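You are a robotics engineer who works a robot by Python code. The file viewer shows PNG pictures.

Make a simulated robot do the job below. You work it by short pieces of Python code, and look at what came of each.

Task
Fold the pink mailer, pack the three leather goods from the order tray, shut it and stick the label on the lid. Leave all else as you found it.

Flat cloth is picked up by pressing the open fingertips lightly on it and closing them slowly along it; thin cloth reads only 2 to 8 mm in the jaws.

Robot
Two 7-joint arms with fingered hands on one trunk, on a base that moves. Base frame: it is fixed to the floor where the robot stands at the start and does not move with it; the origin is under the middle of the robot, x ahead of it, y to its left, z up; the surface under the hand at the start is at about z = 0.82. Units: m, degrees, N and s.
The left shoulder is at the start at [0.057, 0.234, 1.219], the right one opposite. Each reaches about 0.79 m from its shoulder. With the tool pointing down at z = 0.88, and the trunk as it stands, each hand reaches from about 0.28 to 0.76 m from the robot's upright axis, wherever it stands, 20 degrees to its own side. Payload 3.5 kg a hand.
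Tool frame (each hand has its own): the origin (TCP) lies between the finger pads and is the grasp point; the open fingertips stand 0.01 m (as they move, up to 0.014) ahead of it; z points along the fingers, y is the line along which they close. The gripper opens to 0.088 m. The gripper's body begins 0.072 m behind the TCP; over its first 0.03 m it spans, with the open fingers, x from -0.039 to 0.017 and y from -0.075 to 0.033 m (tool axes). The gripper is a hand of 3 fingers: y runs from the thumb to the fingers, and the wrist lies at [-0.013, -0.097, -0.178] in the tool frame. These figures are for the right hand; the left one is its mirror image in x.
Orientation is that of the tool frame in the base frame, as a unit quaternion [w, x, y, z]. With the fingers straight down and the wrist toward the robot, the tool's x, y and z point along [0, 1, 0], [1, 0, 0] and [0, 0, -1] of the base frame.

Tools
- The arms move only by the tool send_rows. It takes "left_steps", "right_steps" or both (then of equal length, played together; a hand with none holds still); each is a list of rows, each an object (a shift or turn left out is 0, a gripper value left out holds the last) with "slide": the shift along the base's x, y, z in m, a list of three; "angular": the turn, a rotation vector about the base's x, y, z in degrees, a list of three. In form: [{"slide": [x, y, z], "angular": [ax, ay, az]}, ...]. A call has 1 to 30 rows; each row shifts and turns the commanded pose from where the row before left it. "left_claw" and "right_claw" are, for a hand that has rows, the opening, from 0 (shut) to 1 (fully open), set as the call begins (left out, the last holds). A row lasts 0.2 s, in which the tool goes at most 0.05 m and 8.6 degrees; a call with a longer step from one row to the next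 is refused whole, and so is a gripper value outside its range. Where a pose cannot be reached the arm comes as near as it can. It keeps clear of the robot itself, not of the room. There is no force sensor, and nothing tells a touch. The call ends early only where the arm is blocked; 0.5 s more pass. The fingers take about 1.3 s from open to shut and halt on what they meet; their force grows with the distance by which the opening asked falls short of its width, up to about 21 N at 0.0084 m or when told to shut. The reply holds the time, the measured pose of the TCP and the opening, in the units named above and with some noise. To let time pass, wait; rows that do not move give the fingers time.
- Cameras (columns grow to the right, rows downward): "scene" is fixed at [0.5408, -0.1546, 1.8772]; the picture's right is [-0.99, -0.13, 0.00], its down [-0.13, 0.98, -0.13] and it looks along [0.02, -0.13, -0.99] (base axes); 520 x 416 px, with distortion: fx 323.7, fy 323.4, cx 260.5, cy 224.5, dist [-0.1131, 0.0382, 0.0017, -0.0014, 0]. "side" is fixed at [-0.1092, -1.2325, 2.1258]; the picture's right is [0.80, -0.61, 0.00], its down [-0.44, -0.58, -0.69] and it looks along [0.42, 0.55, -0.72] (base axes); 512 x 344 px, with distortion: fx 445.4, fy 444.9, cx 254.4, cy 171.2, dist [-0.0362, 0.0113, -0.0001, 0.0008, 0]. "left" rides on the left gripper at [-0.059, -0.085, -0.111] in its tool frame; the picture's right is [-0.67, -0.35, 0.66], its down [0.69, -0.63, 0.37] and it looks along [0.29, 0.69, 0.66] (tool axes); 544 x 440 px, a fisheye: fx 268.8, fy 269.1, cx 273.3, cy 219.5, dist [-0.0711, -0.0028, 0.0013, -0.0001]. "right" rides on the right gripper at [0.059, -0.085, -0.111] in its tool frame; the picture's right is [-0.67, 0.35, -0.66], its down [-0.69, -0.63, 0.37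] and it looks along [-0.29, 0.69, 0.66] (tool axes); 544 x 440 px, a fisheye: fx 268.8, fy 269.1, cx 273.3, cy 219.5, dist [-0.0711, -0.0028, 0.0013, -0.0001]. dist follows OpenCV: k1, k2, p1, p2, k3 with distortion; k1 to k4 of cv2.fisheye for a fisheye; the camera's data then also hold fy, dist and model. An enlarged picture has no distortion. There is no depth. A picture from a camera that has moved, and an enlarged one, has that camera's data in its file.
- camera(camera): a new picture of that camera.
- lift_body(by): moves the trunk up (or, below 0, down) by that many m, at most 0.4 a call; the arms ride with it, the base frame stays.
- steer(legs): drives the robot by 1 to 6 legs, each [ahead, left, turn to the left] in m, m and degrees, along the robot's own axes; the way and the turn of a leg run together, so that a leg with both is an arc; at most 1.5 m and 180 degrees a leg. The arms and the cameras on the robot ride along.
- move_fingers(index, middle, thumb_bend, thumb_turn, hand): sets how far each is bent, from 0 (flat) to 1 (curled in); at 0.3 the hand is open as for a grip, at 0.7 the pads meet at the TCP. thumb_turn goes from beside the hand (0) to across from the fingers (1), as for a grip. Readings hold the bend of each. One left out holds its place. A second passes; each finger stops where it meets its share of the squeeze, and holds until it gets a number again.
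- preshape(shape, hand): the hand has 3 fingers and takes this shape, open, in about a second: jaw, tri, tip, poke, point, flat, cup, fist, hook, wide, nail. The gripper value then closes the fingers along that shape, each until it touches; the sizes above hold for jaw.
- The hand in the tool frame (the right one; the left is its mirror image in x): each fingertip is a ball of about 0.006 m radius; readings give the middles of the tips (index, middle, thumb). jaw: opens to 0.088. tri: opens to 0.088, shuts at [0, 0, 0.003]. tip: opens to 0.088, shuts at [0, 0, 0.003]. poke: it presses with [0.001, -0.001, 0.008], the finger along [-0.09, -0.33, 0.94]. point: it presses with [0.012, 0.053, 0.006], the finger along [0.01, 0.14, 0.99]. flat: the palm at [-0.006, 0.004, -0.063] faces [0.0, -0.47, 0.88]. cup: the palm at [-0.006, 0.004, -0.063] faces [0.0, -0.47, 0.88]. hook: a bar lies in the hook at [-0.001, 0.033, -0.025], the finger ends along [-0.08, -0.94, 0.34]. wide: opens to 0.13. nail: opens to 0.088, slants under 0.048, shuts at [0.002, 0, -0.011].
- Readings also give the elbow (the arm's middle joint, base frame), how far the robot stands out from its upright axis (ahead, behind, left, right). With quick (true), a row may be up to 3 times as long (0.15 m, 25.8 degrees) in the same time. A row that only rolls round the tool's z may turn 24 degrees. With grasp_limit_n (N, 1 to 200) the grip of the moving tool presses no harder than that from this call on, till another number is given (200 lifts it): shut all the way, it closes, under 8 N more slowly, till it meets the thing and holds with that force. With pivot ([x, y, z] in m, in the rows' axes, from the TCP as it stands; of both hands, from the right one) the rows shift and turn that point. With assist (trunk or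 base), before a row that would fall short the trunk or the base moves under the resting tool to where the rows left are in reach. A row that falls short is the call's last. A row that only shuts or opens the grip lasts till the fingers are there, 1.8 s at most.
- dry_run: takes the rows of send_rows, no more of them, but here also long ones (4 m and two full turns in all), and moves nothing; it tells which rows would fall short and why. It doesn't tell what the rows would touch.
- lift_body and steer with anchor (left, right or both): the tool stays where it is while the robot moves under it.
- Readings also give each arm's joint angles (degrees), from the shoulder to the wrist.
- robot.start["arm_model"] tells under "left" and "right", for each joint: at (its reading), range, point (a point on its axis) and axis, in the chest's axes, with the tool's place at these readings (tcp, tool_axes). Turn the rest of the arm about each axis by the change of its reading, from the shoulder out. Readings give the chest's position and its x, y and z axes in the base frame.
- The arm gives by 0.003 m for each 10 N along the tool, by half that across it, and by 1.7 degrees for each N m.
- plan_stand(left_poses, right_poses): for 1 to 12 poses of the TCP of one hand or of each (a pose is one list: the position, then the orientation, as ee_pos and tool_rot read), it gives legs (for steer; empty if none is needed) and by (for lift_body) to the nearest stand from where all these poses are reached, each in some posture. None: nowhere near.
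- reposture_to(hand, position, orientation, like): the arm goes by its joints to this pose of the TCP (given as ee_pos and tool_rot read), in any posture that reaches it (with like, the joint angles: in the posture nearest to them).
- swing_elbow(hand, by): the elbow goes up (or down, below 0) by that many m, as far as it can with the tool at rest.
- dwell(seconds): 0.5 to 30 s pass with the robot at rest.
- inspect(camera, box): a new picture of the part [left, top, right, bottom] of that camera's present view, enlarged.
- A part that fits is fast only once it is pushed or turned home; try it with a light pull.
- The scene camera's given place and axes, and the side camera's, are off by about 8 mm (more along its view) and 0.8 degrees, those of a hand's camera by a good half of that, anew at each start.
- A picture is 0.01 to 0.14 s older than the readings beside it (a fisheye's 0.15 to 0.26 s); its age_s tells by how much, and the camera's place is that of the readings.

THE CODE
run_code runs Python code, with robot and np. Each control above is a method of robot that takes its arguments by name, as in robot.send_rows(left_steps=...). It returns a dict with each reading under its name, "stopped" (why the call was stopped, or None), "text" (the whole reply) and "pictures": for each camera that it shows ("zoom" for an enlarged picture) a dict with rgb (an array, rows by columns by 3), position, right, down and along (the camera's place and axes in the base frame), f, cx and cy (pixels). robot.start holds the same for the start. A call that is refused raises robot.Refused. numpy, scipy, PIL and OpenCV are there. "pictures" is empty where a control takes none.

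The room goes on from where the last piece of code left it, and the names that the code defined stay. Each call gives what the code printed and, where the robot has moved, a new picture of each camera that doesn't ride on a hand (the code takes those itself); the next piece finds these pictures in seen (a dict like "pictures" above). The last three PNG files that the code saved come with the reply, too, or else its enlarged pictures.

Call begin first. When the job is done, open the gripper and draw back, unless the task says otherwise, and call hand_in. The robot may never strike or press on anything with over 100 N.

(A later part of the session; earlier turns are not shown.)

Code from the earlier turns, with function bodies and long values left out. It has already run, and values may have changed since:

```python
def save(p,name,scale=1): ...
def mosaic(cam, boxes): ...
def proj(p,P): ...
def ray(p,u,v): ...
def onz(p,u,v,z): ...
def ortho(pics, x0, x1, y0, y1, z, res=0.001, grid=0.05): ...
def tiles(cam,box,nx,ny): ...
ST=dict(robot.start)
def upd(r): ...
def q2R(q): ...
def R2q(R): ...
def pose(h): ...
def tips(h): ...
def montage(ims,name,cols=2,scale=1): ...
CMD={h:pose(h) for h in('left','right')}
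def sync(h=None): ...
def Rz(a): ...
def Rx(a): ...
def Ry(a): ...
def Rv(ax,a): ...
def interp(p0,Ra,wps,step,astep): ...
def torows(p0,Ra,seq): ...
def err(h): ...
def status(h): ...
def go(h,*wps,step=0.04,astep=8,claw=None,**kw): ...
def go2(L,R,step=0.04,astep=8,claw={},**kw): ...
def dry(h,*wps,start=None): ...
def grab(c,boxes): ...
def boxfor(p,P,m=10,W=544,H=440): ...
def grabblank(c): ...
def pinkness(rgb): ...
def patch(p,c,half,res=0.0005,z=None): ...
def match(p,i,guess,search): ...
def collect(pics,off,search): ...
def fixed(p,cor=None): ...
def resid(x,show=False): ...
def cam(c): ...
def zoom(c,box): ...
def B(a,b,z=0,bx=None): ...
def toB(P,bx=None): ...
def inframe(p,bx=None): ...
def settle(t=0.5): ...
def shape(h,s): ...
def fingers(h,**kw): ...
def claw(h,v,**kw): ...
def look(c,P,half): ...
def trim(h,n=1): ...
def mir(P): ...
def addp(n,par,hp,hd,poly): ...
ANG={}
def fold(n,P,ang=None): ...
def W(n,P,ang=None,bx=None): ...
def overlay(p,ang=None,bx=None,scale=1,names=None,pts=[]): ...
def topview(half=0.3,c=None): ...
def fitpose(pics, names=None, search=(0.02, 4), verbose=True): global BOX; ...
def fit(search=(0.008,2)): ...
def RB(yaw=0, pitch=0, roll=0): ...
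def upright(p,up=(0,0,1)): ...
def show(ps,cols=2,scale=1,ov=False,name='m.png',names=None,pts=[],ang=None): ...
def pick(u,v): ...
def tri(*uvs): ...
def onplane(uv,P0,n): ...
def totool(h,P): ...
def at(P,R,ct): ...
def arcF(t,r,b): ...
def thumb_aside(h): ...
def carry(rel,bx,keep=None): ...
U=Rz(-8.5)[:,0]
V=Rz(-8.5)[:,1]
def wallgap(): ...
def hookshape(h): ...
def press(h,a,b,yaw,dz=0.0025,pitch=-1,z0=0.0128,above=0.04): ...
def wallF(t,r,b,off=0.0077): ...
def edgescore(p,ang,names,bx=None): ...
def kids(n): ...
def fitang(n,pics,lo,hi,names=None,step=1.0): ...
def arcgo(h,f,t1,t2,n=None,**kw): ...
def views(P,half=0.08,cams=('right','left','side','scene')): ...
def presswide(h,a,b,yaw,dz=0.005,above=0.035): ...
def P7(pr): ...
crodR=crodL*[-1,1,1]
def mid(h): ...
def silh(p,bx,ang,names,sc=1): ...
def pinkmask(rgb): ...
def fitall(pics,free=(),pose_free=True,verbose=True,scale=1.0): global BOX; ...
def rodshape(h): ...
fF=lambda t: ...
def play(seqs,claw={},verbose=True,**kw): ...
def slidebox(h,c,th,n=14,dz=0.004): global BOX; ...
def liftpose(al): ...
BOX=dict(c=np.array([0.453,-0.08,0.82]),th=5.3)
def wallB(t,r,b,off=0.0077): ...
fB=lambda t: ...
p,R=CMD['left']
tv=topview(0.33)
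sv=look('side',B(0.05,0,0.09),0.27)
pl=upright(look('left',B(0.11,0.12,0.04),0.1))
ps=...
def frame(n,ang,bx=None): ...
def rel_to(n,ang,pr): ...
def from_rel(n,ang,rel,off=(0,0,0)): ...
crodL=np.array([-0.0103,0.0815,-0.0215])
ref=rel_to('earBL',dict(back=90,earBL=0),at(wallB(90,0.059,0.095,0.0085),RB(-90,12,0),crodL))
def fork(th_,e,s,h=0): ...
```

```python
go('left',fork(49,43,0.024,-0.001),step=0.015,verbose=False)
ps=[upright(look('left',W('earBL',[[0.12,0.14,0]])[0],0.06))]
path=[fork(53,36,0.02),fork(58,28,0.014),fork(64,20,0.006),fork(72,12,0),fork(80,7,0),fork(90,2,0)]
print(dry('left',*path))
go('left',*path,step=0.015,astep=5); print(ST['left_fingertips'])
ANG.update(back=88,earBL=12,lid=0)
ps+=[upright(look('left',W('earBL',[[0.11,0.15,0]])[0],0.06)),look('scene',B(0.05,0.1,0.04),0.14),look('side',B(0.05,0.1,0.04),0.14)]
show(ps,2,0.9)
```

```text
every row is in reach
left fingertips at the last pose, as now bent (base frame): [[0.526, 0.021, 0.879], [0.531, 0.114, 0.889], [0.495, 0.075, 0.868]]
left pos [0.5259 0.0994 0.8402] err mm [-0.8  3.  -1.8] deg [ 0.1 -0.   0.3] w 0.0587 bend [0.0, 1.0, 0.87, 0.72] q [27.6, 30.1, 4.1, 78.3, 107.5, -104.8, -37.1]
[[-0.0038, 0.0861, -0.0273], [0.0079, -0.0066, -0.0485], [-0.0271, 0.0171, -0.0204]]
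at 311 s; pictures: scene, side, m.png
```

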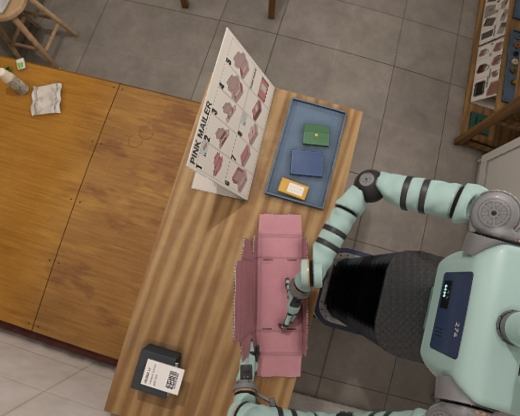

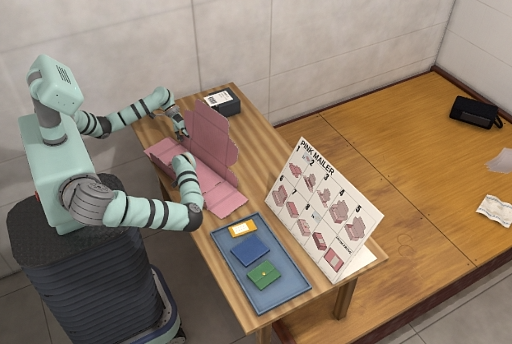

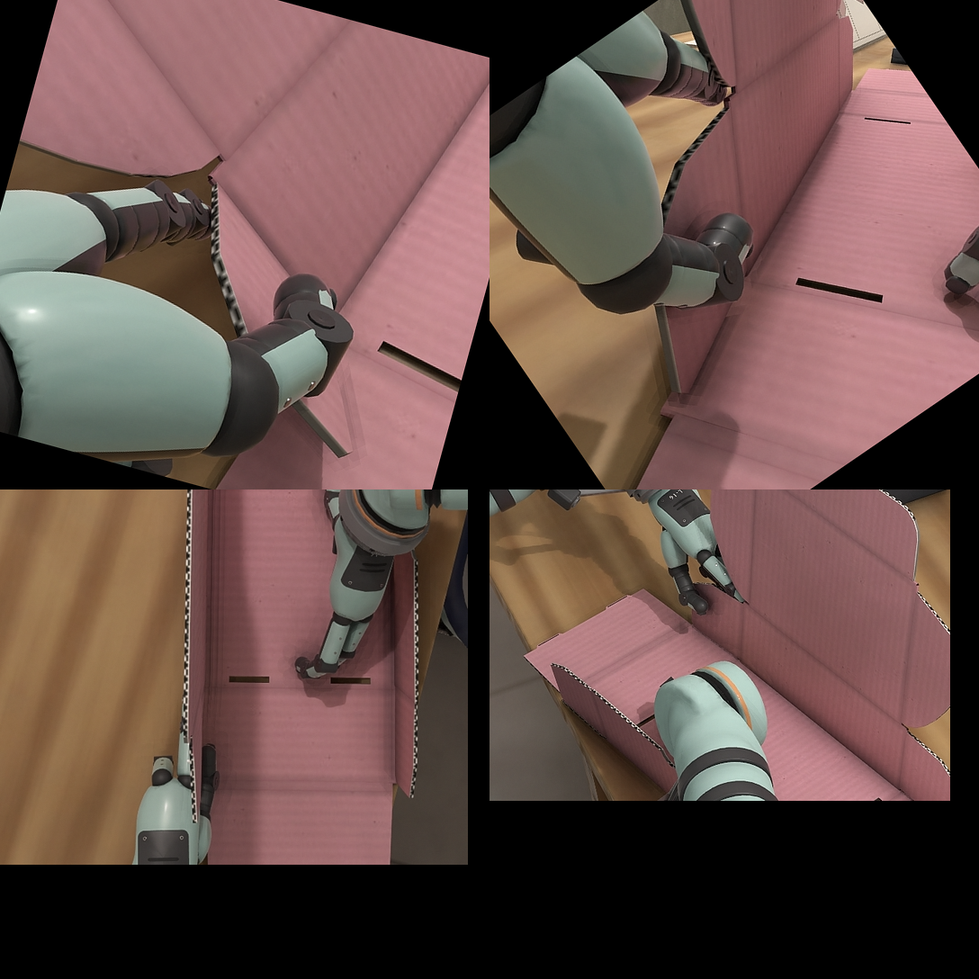

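```python
arcgo('left',lambda t:fork(t,2,0),90,118); print(ST['left_fingertips'])
ANG.update(back=110,earBL=0,lid=0)
tv=topview(0.3); sv=look('side',B(0.0,0,0.1),0.27); fitall([tv,sv],['back','lid'])
show([tv,sv,upright(look('left',B(0.03,0.1,0.04),0.09))],3,0.85,ov=True)
```

```text
left pos [0.5133 0.0966 0.8476] err mm [-1.7  1.5  0.2] deg [-0.1  0.3 -0. ] w 0.0434 bend [0.05, 1.0, 0.96, 0.78] q [13.7, 20.8, 12.0, 99.3, 91.4, -91.1, -60.2]
[[-0.0033, 0.077, -0.0165], [0.0079, -0.0066, -0.0485], [-0.0246, 0.0221, -0.019]]
box [ 0.4552 -0.084 ] 6.2 {'back': np.float64(117.4), 'lid': np.float64(0.8)}
at 314 s; pictures: scene, side, m.png
```

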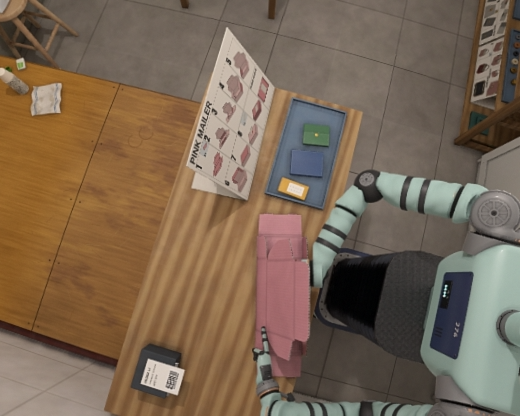

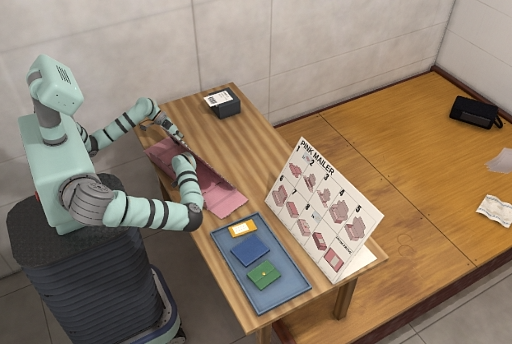

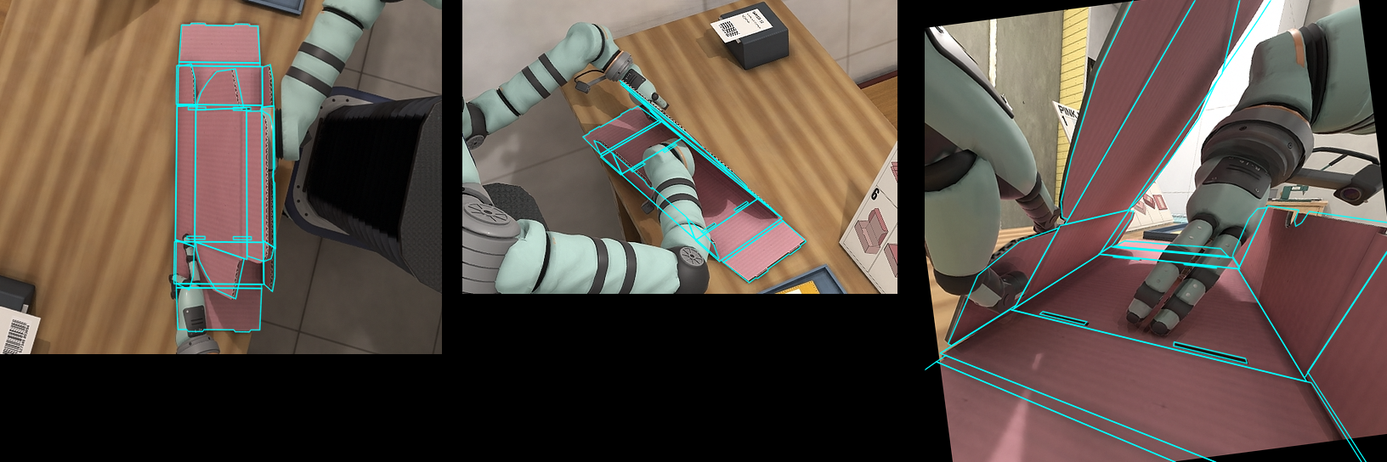

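```python
arcgo('left',lambda t:fork(t,2,0),118,133); print(ST['left_fingertips'])
ANG.update(back=130,earBL=0,lid=-8)
pl=upright(look('left',B(0.03,0.1,0.04),0.09)); fitang('back',[pl],115,140,['back']); fitang('lid',[pl],-30,5,['lid','tuck'])
im1=overlay(pl)
arcgo('left',lambda t:fork(t,2+max(0,95-t)*0.5,0),133,84,verbose=False); settle(1)
ANG.update(back=88,lid=0); tv=topview(0.3); sv=look('side',B(0.0,0,0.1),0.27); fitall([tv,sv],['back','lid'])
montage([im1,overlay(sv),overlay(upright(look('left',B(0.05,0.1,0.04),0.09)))],'m.png',3,0.85)
```

```text
left pos [0.51   0.0965 0.8482] err mm [1.9 2.8 0.4] deg [-0.6  0.3  0.6] w 0.0519 bend [0.0, 1.0, 0.94, 0.76] q [7.5, 13.1, 15.7, 104.9, 85.7, -82.5, -79.4]
[[-0.0092, 0.0852, -0.0268], [0.0079, -0.0066, -0.0485], [-0.0252, 0.0215, -0.0193]]
back 129.0 peak/median 1.74
lid -12.0 peak/median 1.41
box [ 0.457  -0.0835] 6.2 {'back': np.float64(87.4), 'lid': np.float64(-5.2)}
at 318 s; pictures: scene, side, m.png
```

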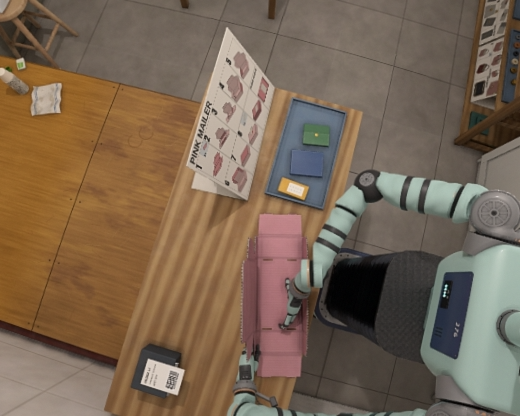

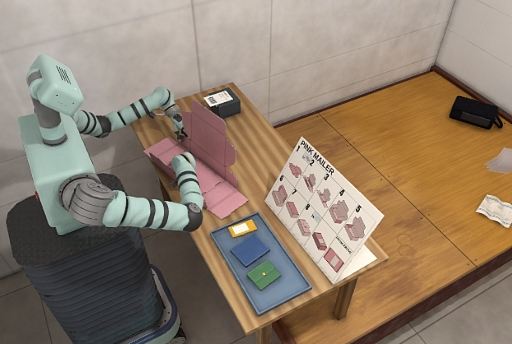

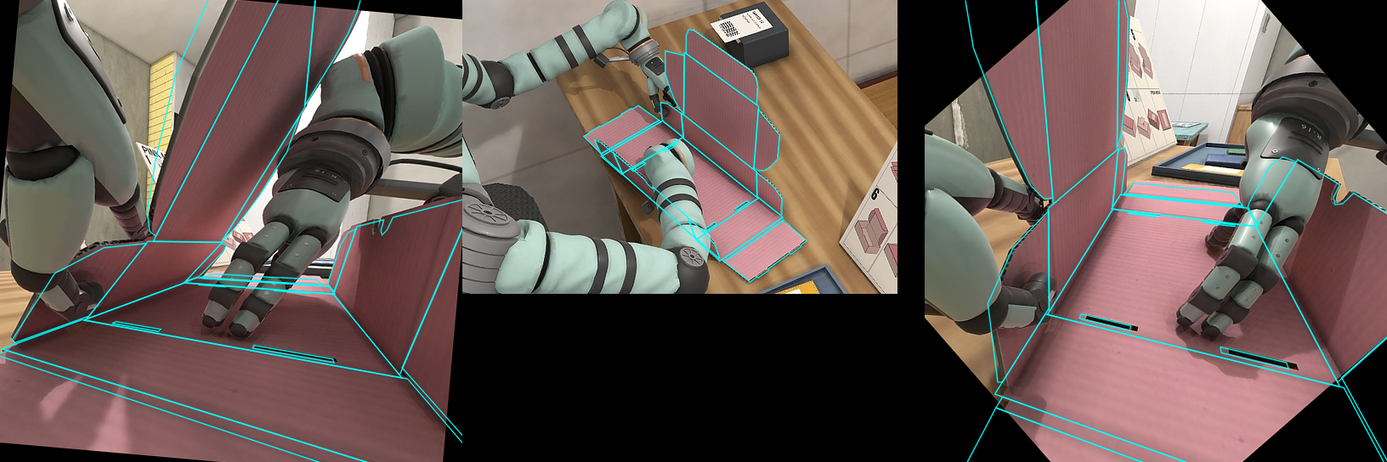

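```python
go('left',fork(85,15,0.02),fork(86,30,0.05),fork(86,30,0.10),step=0.015); settle(1)
ANG.update(earBL=38,back=86,lid=-3,front=84)
pl=upright(look('left',B(0.0,0.11,0.04),0.12)); tv=topview(0.3); sv=look('side',B(0.0,0,0.1),0.27); fitall([tv,sv],['back','lid','front'])
fitang('earBL',[pl,tv,sv],0,70); fitang('front',[pl,sv,tv],70,100,['front','earFL','earFR']); fitang('back',[pl,sv,tv],70,100,['back','earBL','earBR'])
show([tv,sv,pl],3,0.85,ov=True)
```

```text
left pos [0.4398 0.175  0.8442] err mm [-1.8  0.2 -2.2] deg [ 0.  -0.   0.2] w 0.048 bend [0.0, 1.0, 0.95, 0.7] q [2.0, 31.5, 15.9, 106.7, 97.4, -93.4, -17.1]
box [ 0.4551 -0.0836] 6.2 {'back': np.float64(87.5), 'lid': np.float64(-2.1), 'front': np.float64(86.1)}
earBL 29.0 peak/median 1.18
front 86.0 peak/median 1.28
back 90.0 peak/median 1.29
at 322 s; pictures: scene, side, m.png
```

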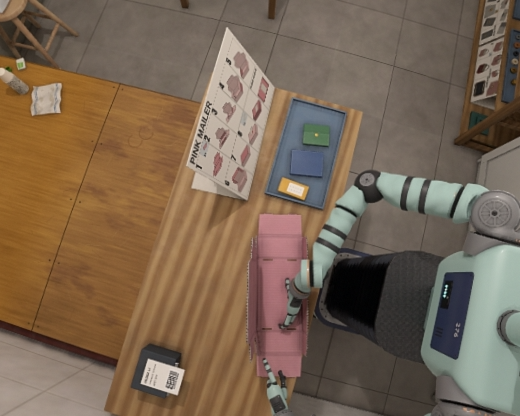

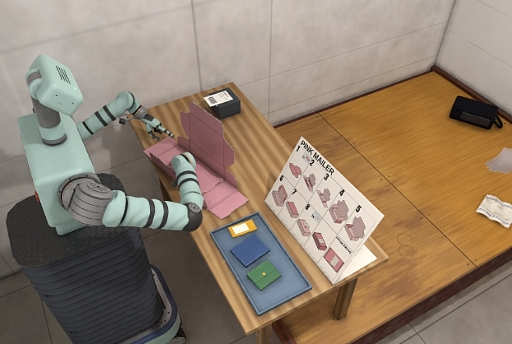

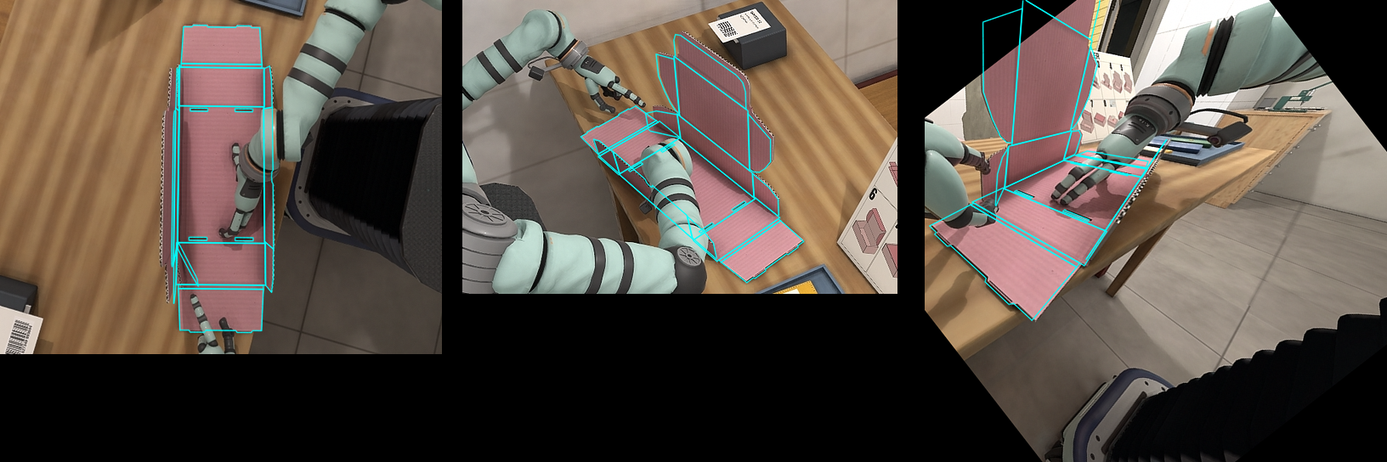

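```python
ANG.update(back=87.5,lid=-2,front=86)
go('right',(CMD['right'][0]+[0,0,0.02],None),verbose=False)
go('right',(B(-0.005,-0.035,0.03),RB(85,0,-5)),verbose=False); presswide('right',-0.005,-0.035,86,dz=0.005,above=0.02)
go('left',(CMD['left'][0]+Rz(BOX['th'])@[0,0.03,0.05],None),verbose=False)
crodL=rodshape('left')
def earpt(n,e,L=0.052,r=0.035,off=0.0077):
    s=1 if n[-1]=='L' else -1; sa=1 if n[3]=='B' else -1
    return W(n,[[sa*(0.074+r),s*(0.112+L),0.001-off]],ANG|{n:e})[0]
fE=lambda n,h,e,R:at(earpt(n,e),R,crodL if h=='left' else crodL*[-1,1,1])
RE=RB(-78,-15)
P0=earpt('earBL',-2)
print(dry('left',at(P0+Rz(BOX['th'])@[0,0.06,0.02],RE,crodL),fE('earBL','left',-2,RE),fE('earBL','left',60,RE),fE('earBL','left',130,RE)))
tv=topview(0.2); fitall([topview(0.3),look('side',B(0,0,0.1),0.27)]); pl=upright(look('left',B(0.04,0.15,0.04),0.07)); fitang('earBL',[pl,tv],-5,60); show([tv,pl],ov=True)
```

```text
right pos [ 0.4535 -0.118   0.8151] err mm [-0.4  0.9  3. ] deg [ 0.3 -0.2 -0. ] w 0.1301 bend [0.13, 0.15, 0.0, 1.0] q [64.0, 22.7, -68.0, 70.6, 110.9, -63.6, -37.2]
tips z [0.8274 0.8282 0.8268]
left [0.0, 1.0, 0.99, 0.87] [[-0.0098, 0.081, -0.0202], [0.0079, -0.0066, -0.0485], [-0.0154, 0.0257, -0.0215]]
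every row is in reach
left fingertips at the last pose, as now bent (base frame): [[0.475, 0.004, 0.859], [0.468, 0.083, 0.908], [0.454, 0.053, 0.874]]
box [ 0.4551 -0.0834] 6.3 {}
earBL 12.0 peak/median 1.62
at 330 s; pictures: scene, side, m.png
```

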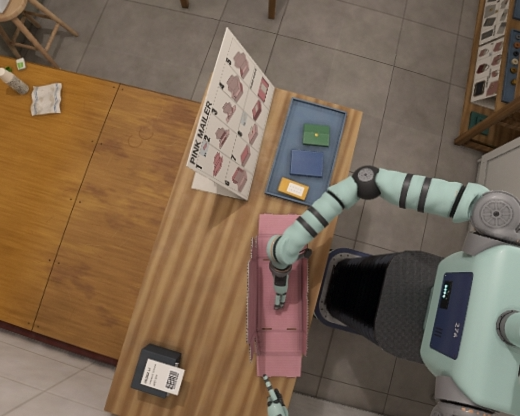

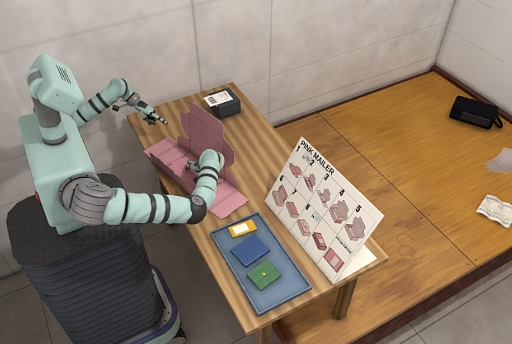

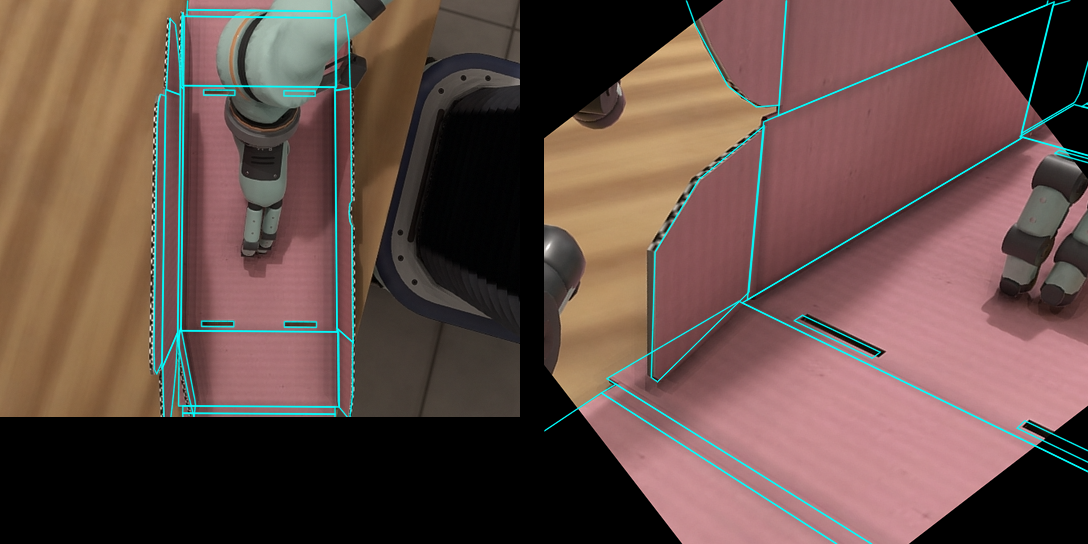

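```python
def foldear(h,n,R,e0,e1,enter=True):
    s=1 if n[-1]=='L' else -1; c=crodL if h=='left' else crodR; f=lambda e:at(earpt(n,e),R,c)
    if enter:
        P0=earpt(n,e0); go(h,at(P0+Rz(BOX['th'])@[0,s*0.05,0.05],R,c),at(P0+Rz(BOX['th'])@[0,s*0.025,0.005],R,c),f(e0),verbose=False)
    trim(h); arcgo(h,f,e0,e1,n=int((e1-e0)/11)+1,verbose=False); status(h)
    im=upright(look(h,earpt(n,110,0.035),0.07)); a=fitang(n,[im,look('scene',earpt(n,110,0.035),0.13)],e1-25,e1+10); o1=overlay(im,names=[n,'base'])
    arcgo(h,f,e1,68,n=4,verbose=False); settle(0.5)
    im=upright(look(h,earpt(n,90,0.035),0.07)); tv=look('scene',earpt(n,90,0.035),0.13); fitang(n,[im,tv],65,105)
    return [o1,overlay(im,names=[n,'base']),overlay(tv,names=[n,'base'])]
montage(foldear('left','earBL',RE,0,128),'m.png',3,0.85)
```

```text
left pos [0.4573 0.0879 0.8625] err mm [-1.3  0.2  3.1] deg [ 0.   0.1 -0.1] w 0.038 bend [0.02, 1.0, 0.99, 0.87] q [26.0, 41.4, -14.9, 105.9, 95.6, -110.9, 5.6]
earBL 125.0 peak/median 1.56
earBL 85.0 peak/median 1.18
at 339 s; pictures: scene, side, m.png
```

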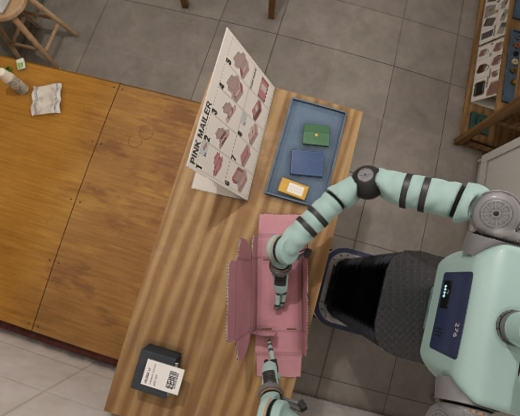

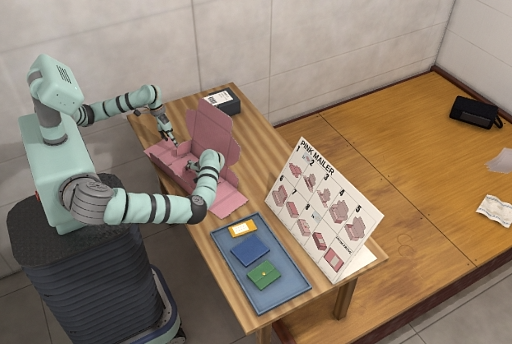

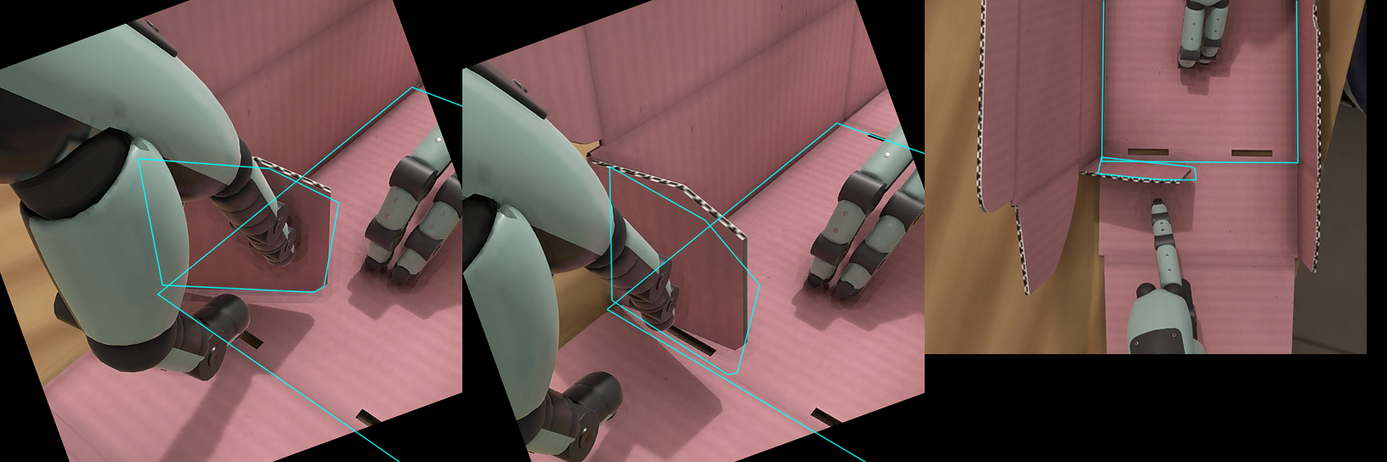

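```python
ANG.update(back=76)
def meas(free=('back','lid','front'),pose_free=True):
    tv=topview(0.3); sv=look('side',B(0.0,0,0.1),0.27); fitall([tv,sv],list(free),pose_free=pose_free); return [tv,sv]
ps=meas(); settle(8); ps=meas(); show(ps,ov=True)
```

```text
box [ 0.4548 -0.0837] 6.3 {'back': np.float64(76.7), 'lid': np.float64(-1.6), 'front': np.float64(86.1)}
box [ 0.4547 -0.0835] 6.3 {'back': np.float64(76.3), 'lid': np.float64(-1.1), 'front': np.float64(86.3)}
at 347 s; pictures: scene, side, m.png
```

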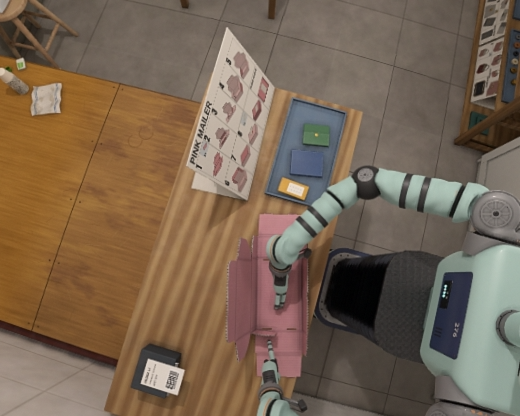

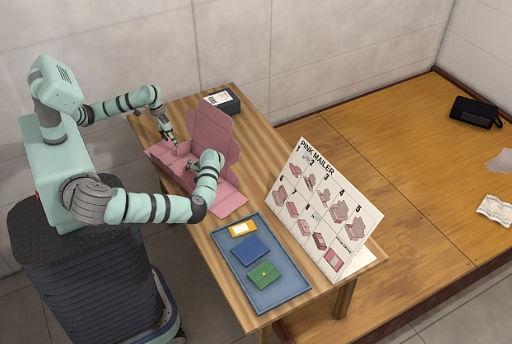

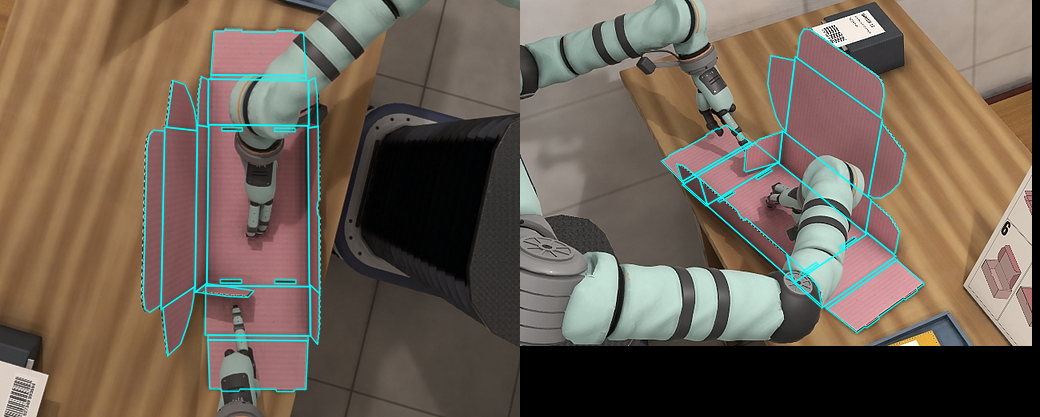

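```python
pl=upright(look('left',earpt('earBL',90,0.035),0.07)); tv=look('scene',earpt('earBL',90,0.035),0.13); fitang('earBL',[pl,tv],70,100)
def eartop(th_,L=0.035,dz=0.007): return W('earBL',[[0.074+0.0635+dz,0.112+L,0.001]],ANG|{'back':th_})[0]
go('left',at(eartop(76,dz=0.02)+Rz(BOX['th'])@[0,0.03,0],RE,crodL),at(eartop(76,dz=0.012),RE,crodL),verbose=False); trim('left')
go('left',*[at(eartop(t),RE,crodL) for t in(76,82,88,94)],step=0.005)
p1=upright(look('left',earpt('earBL',90,0.035),0.07)); ANG['back']=90; meas()
go('left',at(eartop(84,dz=0.02),RE,crodL),verbose=False); settle(1); ps=meas(); show([p1]+ps,3,0.85,ov=True)
```

```text
earBL 87.0 peak/median 1.66
left pos [0.4605 0.1192 0.8882] err mm [ 1.   3.5 -2.1] deg [-0.4 -0.2  0.1] w 0.0435 bend [0.0, 1.0, 0.99, 0.87] q [25.4, 46.4, -11.5, 107.0, 101.8, -112.2, 5.1]
box [ 0.4548 -0.084 ] 6.2 {'back': np.float64(91.3), 'lid': np.float64(-0.1), 'front': np.float64(86.2)}
box [ 0.4546 -0.0837] 6.2 {'back': np.float64(86.2), 'lid': np.float64(-0.8), 'front': np.float64(86.3)}
at 352 s; pictures: scene, side, m.png
```

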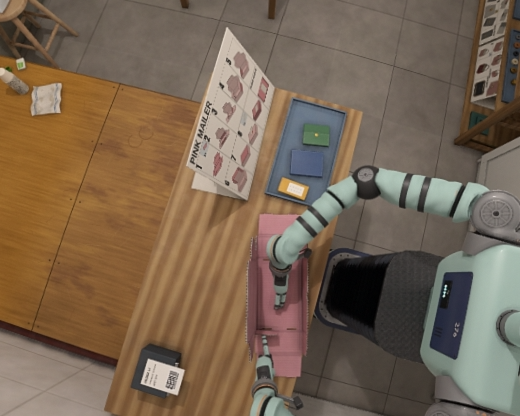

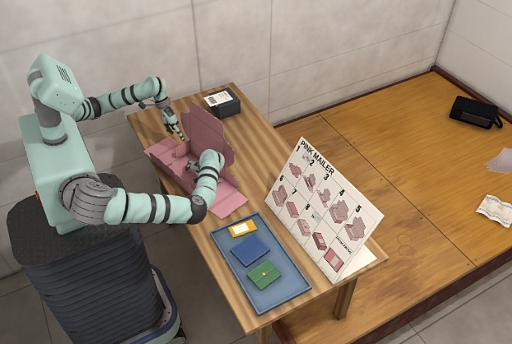

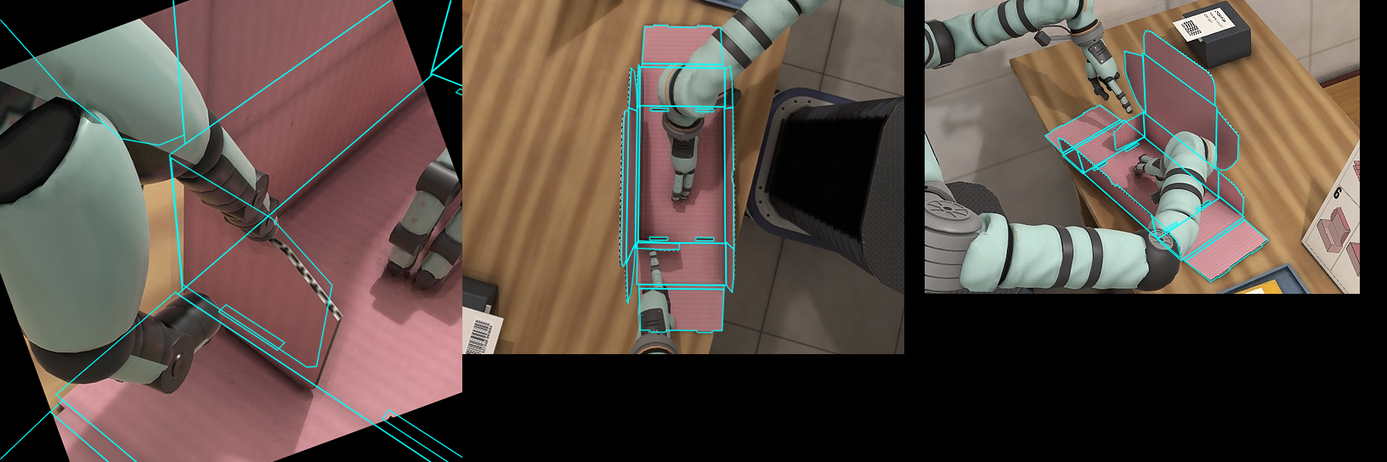

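```python
go('left',at(B(-0.03,0.20,0.11),RE,crodL),verbose=False)
ims=foldear('left','earFL',RE,-6,128); meas(); montage(ims,'m.png',3,0.85); print(wallgap())
```

```text
left pos [0.3979 0.0817 0.8587] err mm [-0.1  0.8 -1.7] deg [-0.2 -0.   0.1] w 0.0397 bend [0.0, 1.0, 0.99, 0.87] q [17.1, 41.3, -14.1, 119.3, 93.6, -112.6, 12.4]
earFL 126.0 peak/median 1.48
earFL 86.0 peak/median 1.41
box [ 0.4548 -0.0837] 6.2 {'back': np.float64(85.8), 'lid': np.float64(-0.2), 'front': np.float64(80.9)}
0.124
at 361 s; pictures: scene, side, m.png
```

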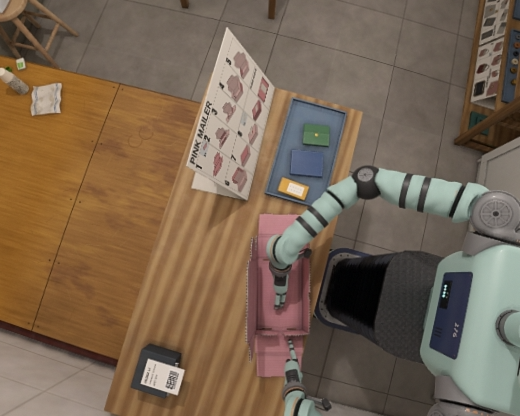

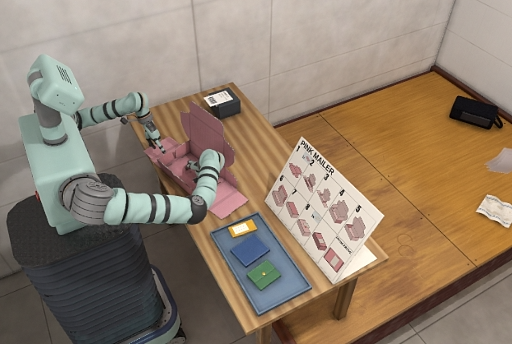

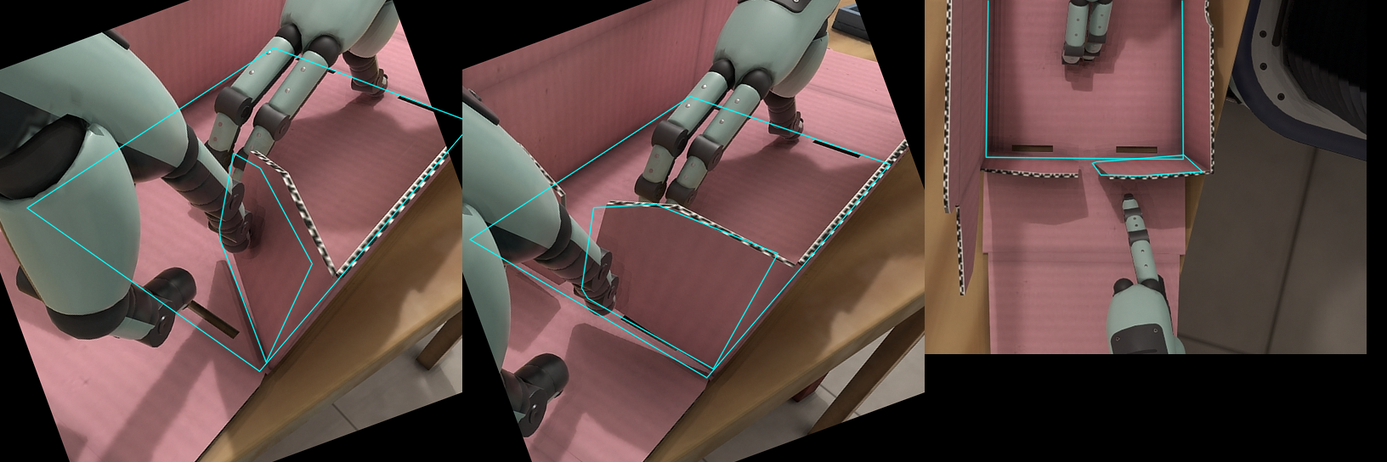

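```python
go('left',at(B(-0.02,0.17,0.13),RE,crodL),verbose=False)
go('right',(CMD['right'][0]+[0,0,0.10],None),(B(-0.02,-0.22,0.13),RB(78,-15)),verbose=False); crodR=rodshape('right')
shape('left','wide'); settle(); go('left',(B(-0.005,0.022,0.10),RB(-86)),verbose=False); presswide('left',-0.005,0.022,-86,dz=0.005); print(wallgap())
RE_R=RB(78,-15); meas()
ims=foldear('right','earBR',RE_R,-6,128); meas(); montage(ims,'m.png',3,0.85)
```

```text
right [0.0, 1.0, 0.98, 0.87] [[0.0099, 0.0826, -0.021], [-0.0088, -0.0054, -0.0478], [0.0152, 0.026, -0.0226]]
left pos [ 0.4461 -0.061   0.816 ] err mm [-1.3  1.4  4.3] deg [ 0.  -0.1  0.3] w 0.1299 bend [0.13, 0.15, 0.0, 1.0] q [24.7, 21.1, -19.2, 99.1, 80.1, -94.5, -11.2]
tips z [0.8281 0.8294 0.8278]
0.25
box [ 0.4548 -0.084 ] 6.2 {'back': np.float64(86.0), 'lid': np.float64(-0.5), 'front': np.float64(80.8)}
right pos [ 0.4993 -0.2524  0.8591] err mm [ 3.3 -0.4 -1.1] deg [-0.1  0.2 -0. ] w 0.0389 bend [0.0, 1.0, 0.97, 0.87] q [73.1, 35.2, -72.4, 71.0, 115.1, -75.1, -26.9]
earBR 138.0 peak/median 1.18
earBR 103.0 peak/median 1.41
box [ 0.4544 -0.0835] 6.1 {'back': np.float64(71.7), 'lid': np.float64(1.1), 'front': np.float64(80.9)}
at 384 s; pictures: scene, side, m.png
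```

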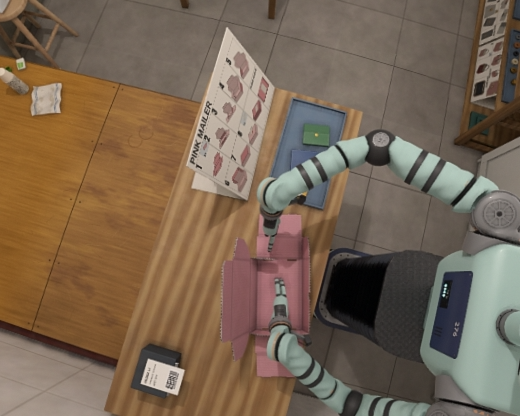

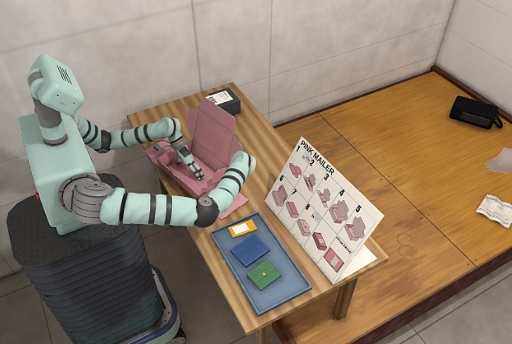

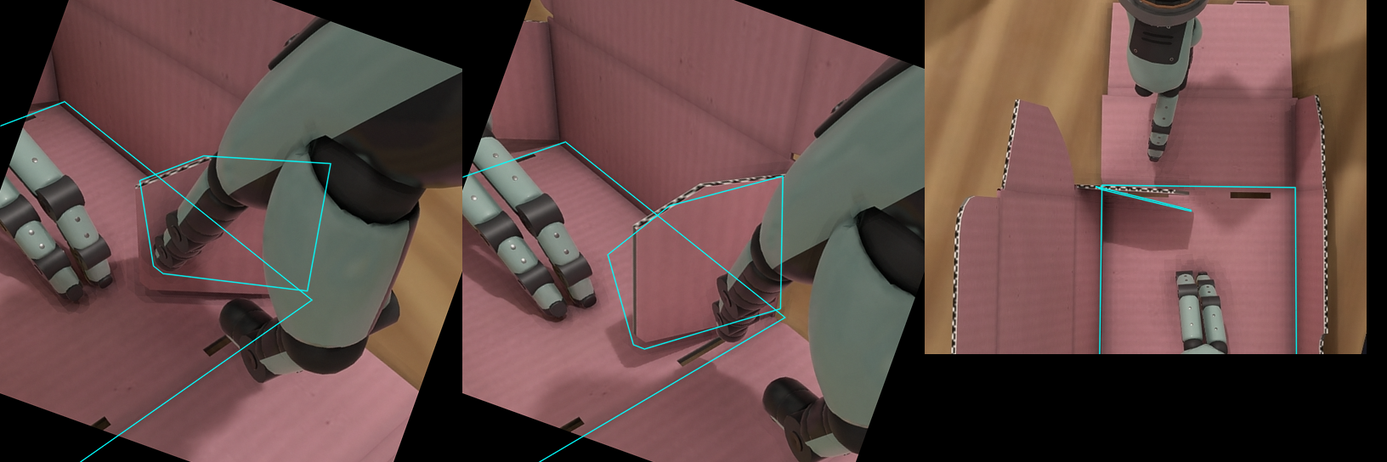

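```python
go('right',at(B(-0.03,-0.20,0.11),RE_R,crodR),verbose=False)
ims=foldear('right','earFR',RE_R,-6,125); meas()
def etop(n,th_,L=0.035,dz=0.007):
    s=1 if n[-1]=='L' else -1; sa=1 if n[3]=='B' else -1
    return W(n,[[sa*(0.074+0.0635+dz),s*(0.112+L),0.001]],ANG|{'back' if sa>0 else 'front':th_})[0]
def erect(h,n,R):
    c=crodL if h=='left' else crodR; s=1 if n[-1]=='L' else -1; t0=ANG['back' if n[3]=='B' else 'front']
    go(h,at(etop(n,t0,dz=0.025)+Rz(BOX['th'])@[0,s*0.03,0],R,c),at(etop(n,t0,dz=0.012),R,c),verbose=False); trim(h)
    go(h,*[at(etop(n,t),R,c) for t in np.linspace(t0,94,4)],step=0.005,verbose=False)
    go(h,at(etop(n,84,dz=0.025),R,c),verbose=False)
pl=upright(look('right',B(0,-0.112,0.04),0.1)); tv=look('scene',B(0,-0.112,0.04),0.13); fitang('earFR',[pl,tv],70,105); fitang('earBR',[pl,tv],70,105)
erect('right','earFR',RE_R); erect('right','earBR',RE_R); go('right',at(B(0,-0.19,0.12),RE_R,crodR),verbose=False)
ANG.update(back=86,front=86); meas()
pl=upright(look('right',B(0,-0.112,0.04),0.1)); tv=look('scene',B(0,-0.112,0.04),0.13); fitang('earFR',[pl,tv],70,105); fitang('earBR',[pl,tv],70,105)
show([pl,tv],ov=True,names=['earFR','earBR','base'],scale=1.2)
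```

```text
right pos [ 0.4321 -0.2597  0.8637] err mm [-0.1  1.1 -0.4] deg [ 0.1 -0.2 -0.1] w 0.0464 bend [0.0, 1.0, 0.97, 0.87] q [69.5, 45.7, -73.8, 93.1, 108.0, -71.0, -15.8]
earFR 135.0 peak/median 1.99
earFR 87.0 peak/median 1.62
box [ 0.4552 -0.0838] 6.4 {'back': np.float64(72.5), 'lid': np.float64(0.6), 'front': np.float64(76.3)}
earFR 84.0 peak/median 1.54
earBR 100.0 peak/median 1.44
box [ 0.455 -0.084] 6.3 {'back': np.float64(75.7), 'lid': np.float64(-0.4), 'front': np.float64(86.9)}
earFR 80.0 peak/median 1.88
earBR 83.0 peak/median 1.45
at 403 s; pictures: scene, side, m.png
```

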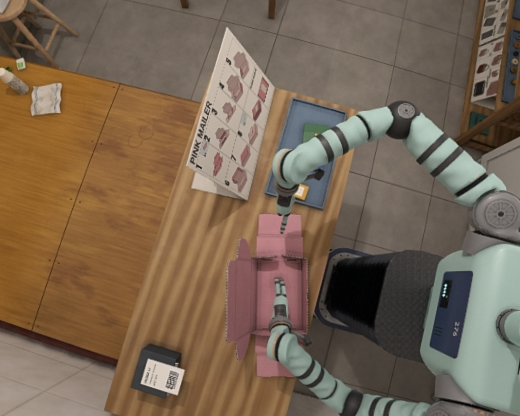

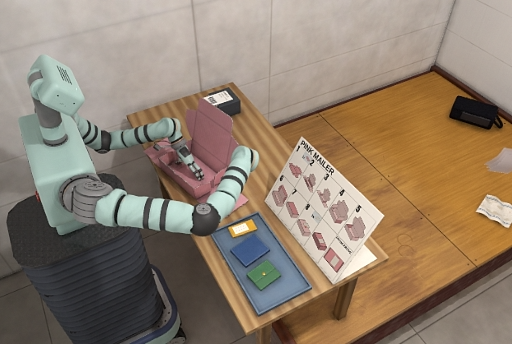

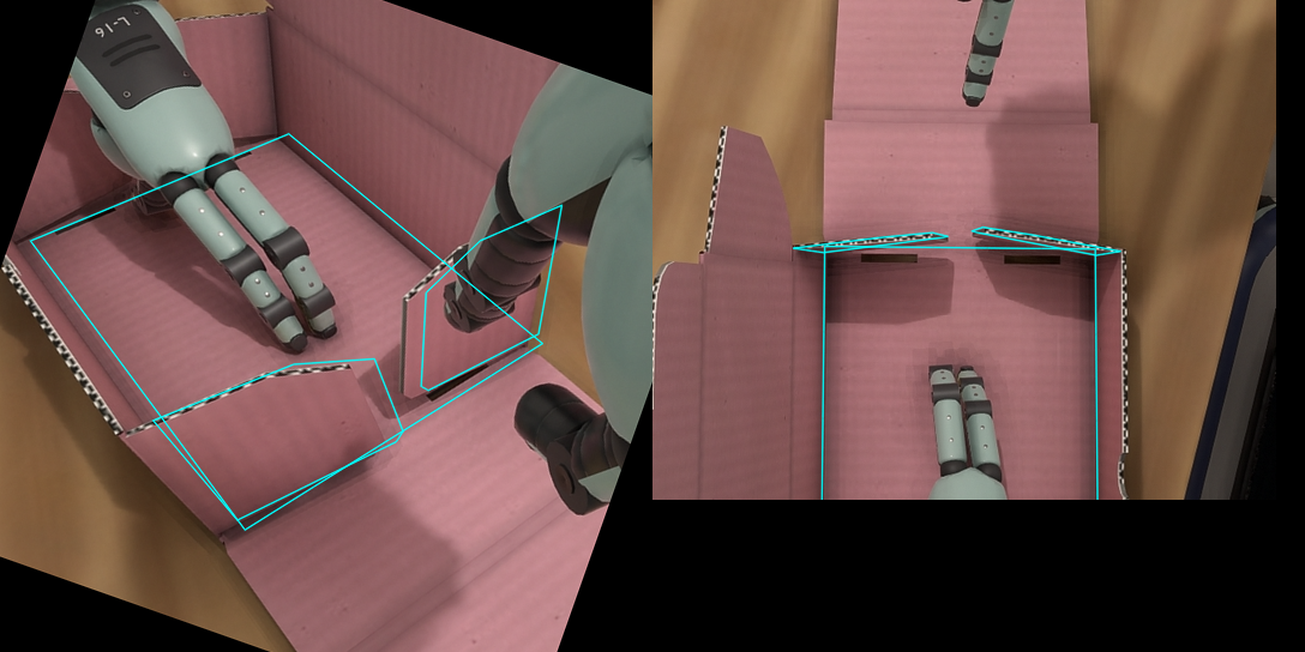

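```python
go('left',(CMD['left'][0]+[0,0,0.10],None),(B(-0.06,0.2,0.14),RB(-40)),verbose=False)
shape('right','jaw'); settle()
go('right',(B(-0.06,-0.1,0.15),RB(30)),verbose=False)
r=upd(robot.steer(legs=[[-0.07,0.0,0]])); sync(); print(ST['robot x, y, heading'],r['stopped'],wallgap())
meas()
def frontpt(b,r=0.046): return W('front',[[-0.074-r,b,0.001]])[0]
def pinchfront(h,b):
    R=RB(0); P=frontpt(b)+Rz(BOX['th'])@[0.002,0,0.003]
    go(h,(P+[0,0,0.07],R),claw=0.45,verbose=False); go(h,(P+[0,0,0.035],R),verbose=False); trim(h); go(h,(P,R),step=0.015,verbose=False); claw(h,0.0)
pinchfront('right',-0.035)
tgt=0.388*U-0.012*V; print(tgt)
slidebox('right',tgt[:2],-11.5,dz=0.002); BOX['th']=-8.5
show(meas(),ov=True)
```

```text
[-0.0754, -0.0885, -8.6] None 0.114
box [ 0.455 -0.084] 6.3 {'back': np.float64(75.7), 'lid': np.float64(-0.4), 'front': np.float64(86.8)}
right pos [ 0.3859 -0.1299  0.8696] err mm [ 1.1 -2.9 -0.3] deg [ 0.1  0.1 -0. ] w 0.0001 bend [0.71, 0.71, 0.68, 1.0] q [73.4, 29.2, -81.4, 102.8, 58.3, -87.4, 108.6]
[ 0.38196444 -0.06921824 -0.        ]
right pos [ 0.3004 -0.091   0.8718] err mm [-1.5 -2.4  1.9] deg [ 0.1 -0.1  0.1] w 0.0001 bend [0.71, 0.71, 0.68, 1.0] q [71.9, 17.8, -83.8, 110.7, 72.6, -123.7, 151.6]
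box [ 0.3811 -0.0675] -10.3 {'back': np.float64(75.4), 'lid': np.float64(0.1), 'front': np.float64(88.1)}
at 421 s; pictures: scene, side, m.png
```

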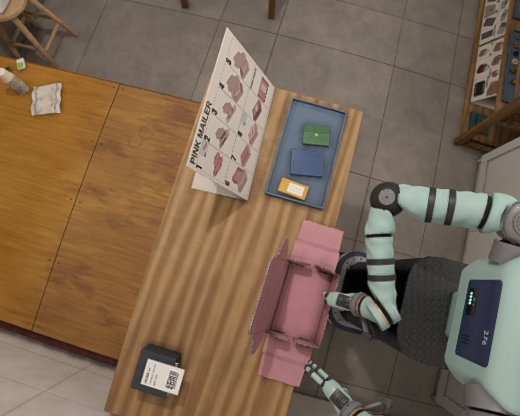

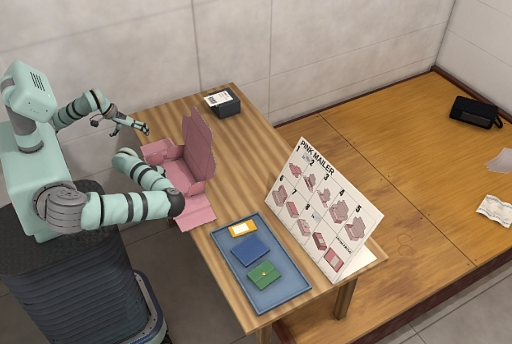

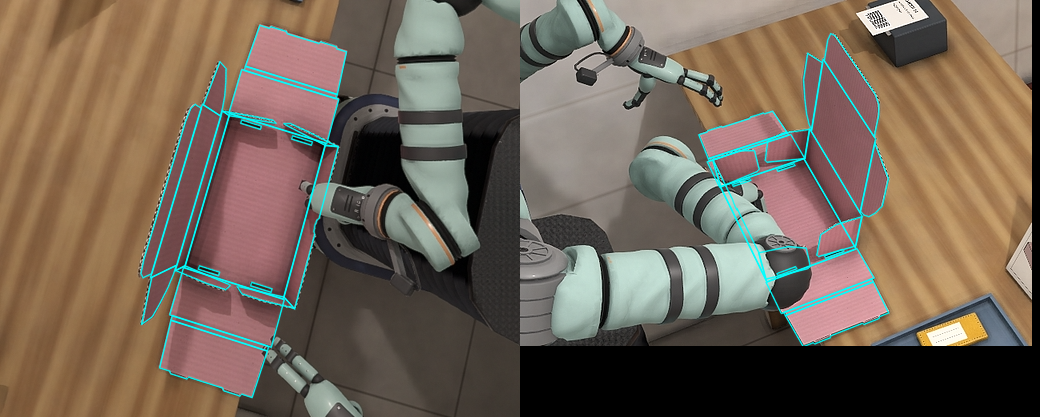

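```python
slidebox('right',BOX['c'][:2]-0.002*U,-7.8,n=3,dz=0.001)
claw('right',0.4,verbose=False); go('right',(CMD['right'][0]+[0,0,0.07],None),verbose=False)
go('right',(B(-0.01,-0.02,0.12),RB(70)),verbose=False); shape('right','wide'); settle(); meas()
presswide('right',0.0,-0.005,84,dz=0.005,above=0.09)
crodL=rodshape('left')
def sidept(s,al,d=0.085,a=-0.056,off=0.0085):
    t=np.radians(al); return B(a,s*(0.1155+d*np.cos(t)+off*np.sin(t)),0.001+d*np.sin(t)-off*np.cos(t))
RS=RB(-30,5)
print((sidept(1,0)@U)); print(dry('left',at(B(-0.11,0.2,0.05),RS,crodL),at(B(-0.09,0.2,-0.02),RS,crodL),at(B(-0.058,0.2,-0.02),RS,crodL),at(sidept(1,45),RS,crodL),at(sidept(1,92),RS,crodL)))
```

```text
Traceback (most recent call last):
  File "code77", line 2, in <module>
    slidebox('right',BOX['c'][:2]-0.002*U,-7.8,n=3,dz=0.001)
                     ~~~~~~~~~~~~^~~~~~~~
ValueError: operands could not be broadcast together with shapes (2,) (3,)
at 421 s; pictures: none, as the robot has not moved
```

```python
slidebox('right',(BOX['c']-0.002*U)[:2],-7.8,n=3,dz=0.001)
claw('right',0.4,verbose=False); go('right',(CMD['right'][0]+[0,0,0.07],None),verbose=False)
go('right',(B(-0.01,-0.02,0.12),RB(70)),verbose=False); shape('right','wide'); settle(); meas()
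presswide('right',0.0,-0.005,84,dz=0.005,above=0.09)
crodL=rodshape('left')
def sidept(s,al,d=0.085,a=-0.056,off=0.0085):
    t=np.radians(al); return B(a,s*(0.1155+d*np.cos(t)+off*np.sin(t)),0.001+d*np.sin(t)-off*np.cos(t))
RS=RB(-30,5)
print((sidept(1,0)@U)); print(dry('left',at(B(-0.11,0.2,0.05),RS,crodL),at(B(-0.09,0.2,-0.02),RS,crodL),at(B(-0.058,0.2,-0.02),RS,crodL),at(sidept(1,45),RS,crodL),at(sidept(1,92),RS,crodL)))
```

```text
right pos [ 0.2984 -0.0936  0.8711] err mm [-2.5 -1.9  1.2] deg [-0.  -0.2 -0. ] w 0.0001 bend [0.71, 0.71, 0.68, 1.0] q [71.7, 19.1, -84.0, 112.0, 70.8, -121.6, 148.4]
box [ 0.3798 -0.0696] -9.0 {'back': np.float64(76.1), 'lid': np.float64(0.1), 'front': np.float64(87.2)}
right pos [ 0.3793 -0.0751  0.8157] err mm [ 0.3 -0.5  3.9] deg [ 0.1 -0.5 -0.4] w 0.1299 bend [0.13, 0.15, 0.0, 1.0] q [62.2, 21.6, -69.4, 78.7, 88.0, -54.0, -7.9]
tips z [0.8296 0.8293 0.8285]
left [0.0, 1.0, 0.97, 0.87] [[-0.0098, 0.0814, -0.0215], [0.0078, -0.0059, -0.0476], [-0.0153, 0.0254, -0.0228]]
0.33172826636285113
every row is in reach
left fingertips at the last pose, as now bent (base frame): [[0.342, 0.06, 0.905], [0.284, 0.13, 0.925], [0.295, 0.091, 0.902]]
at 436 s; pictures: scene, side, 920_zoom.png, 922_zoom.png
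```

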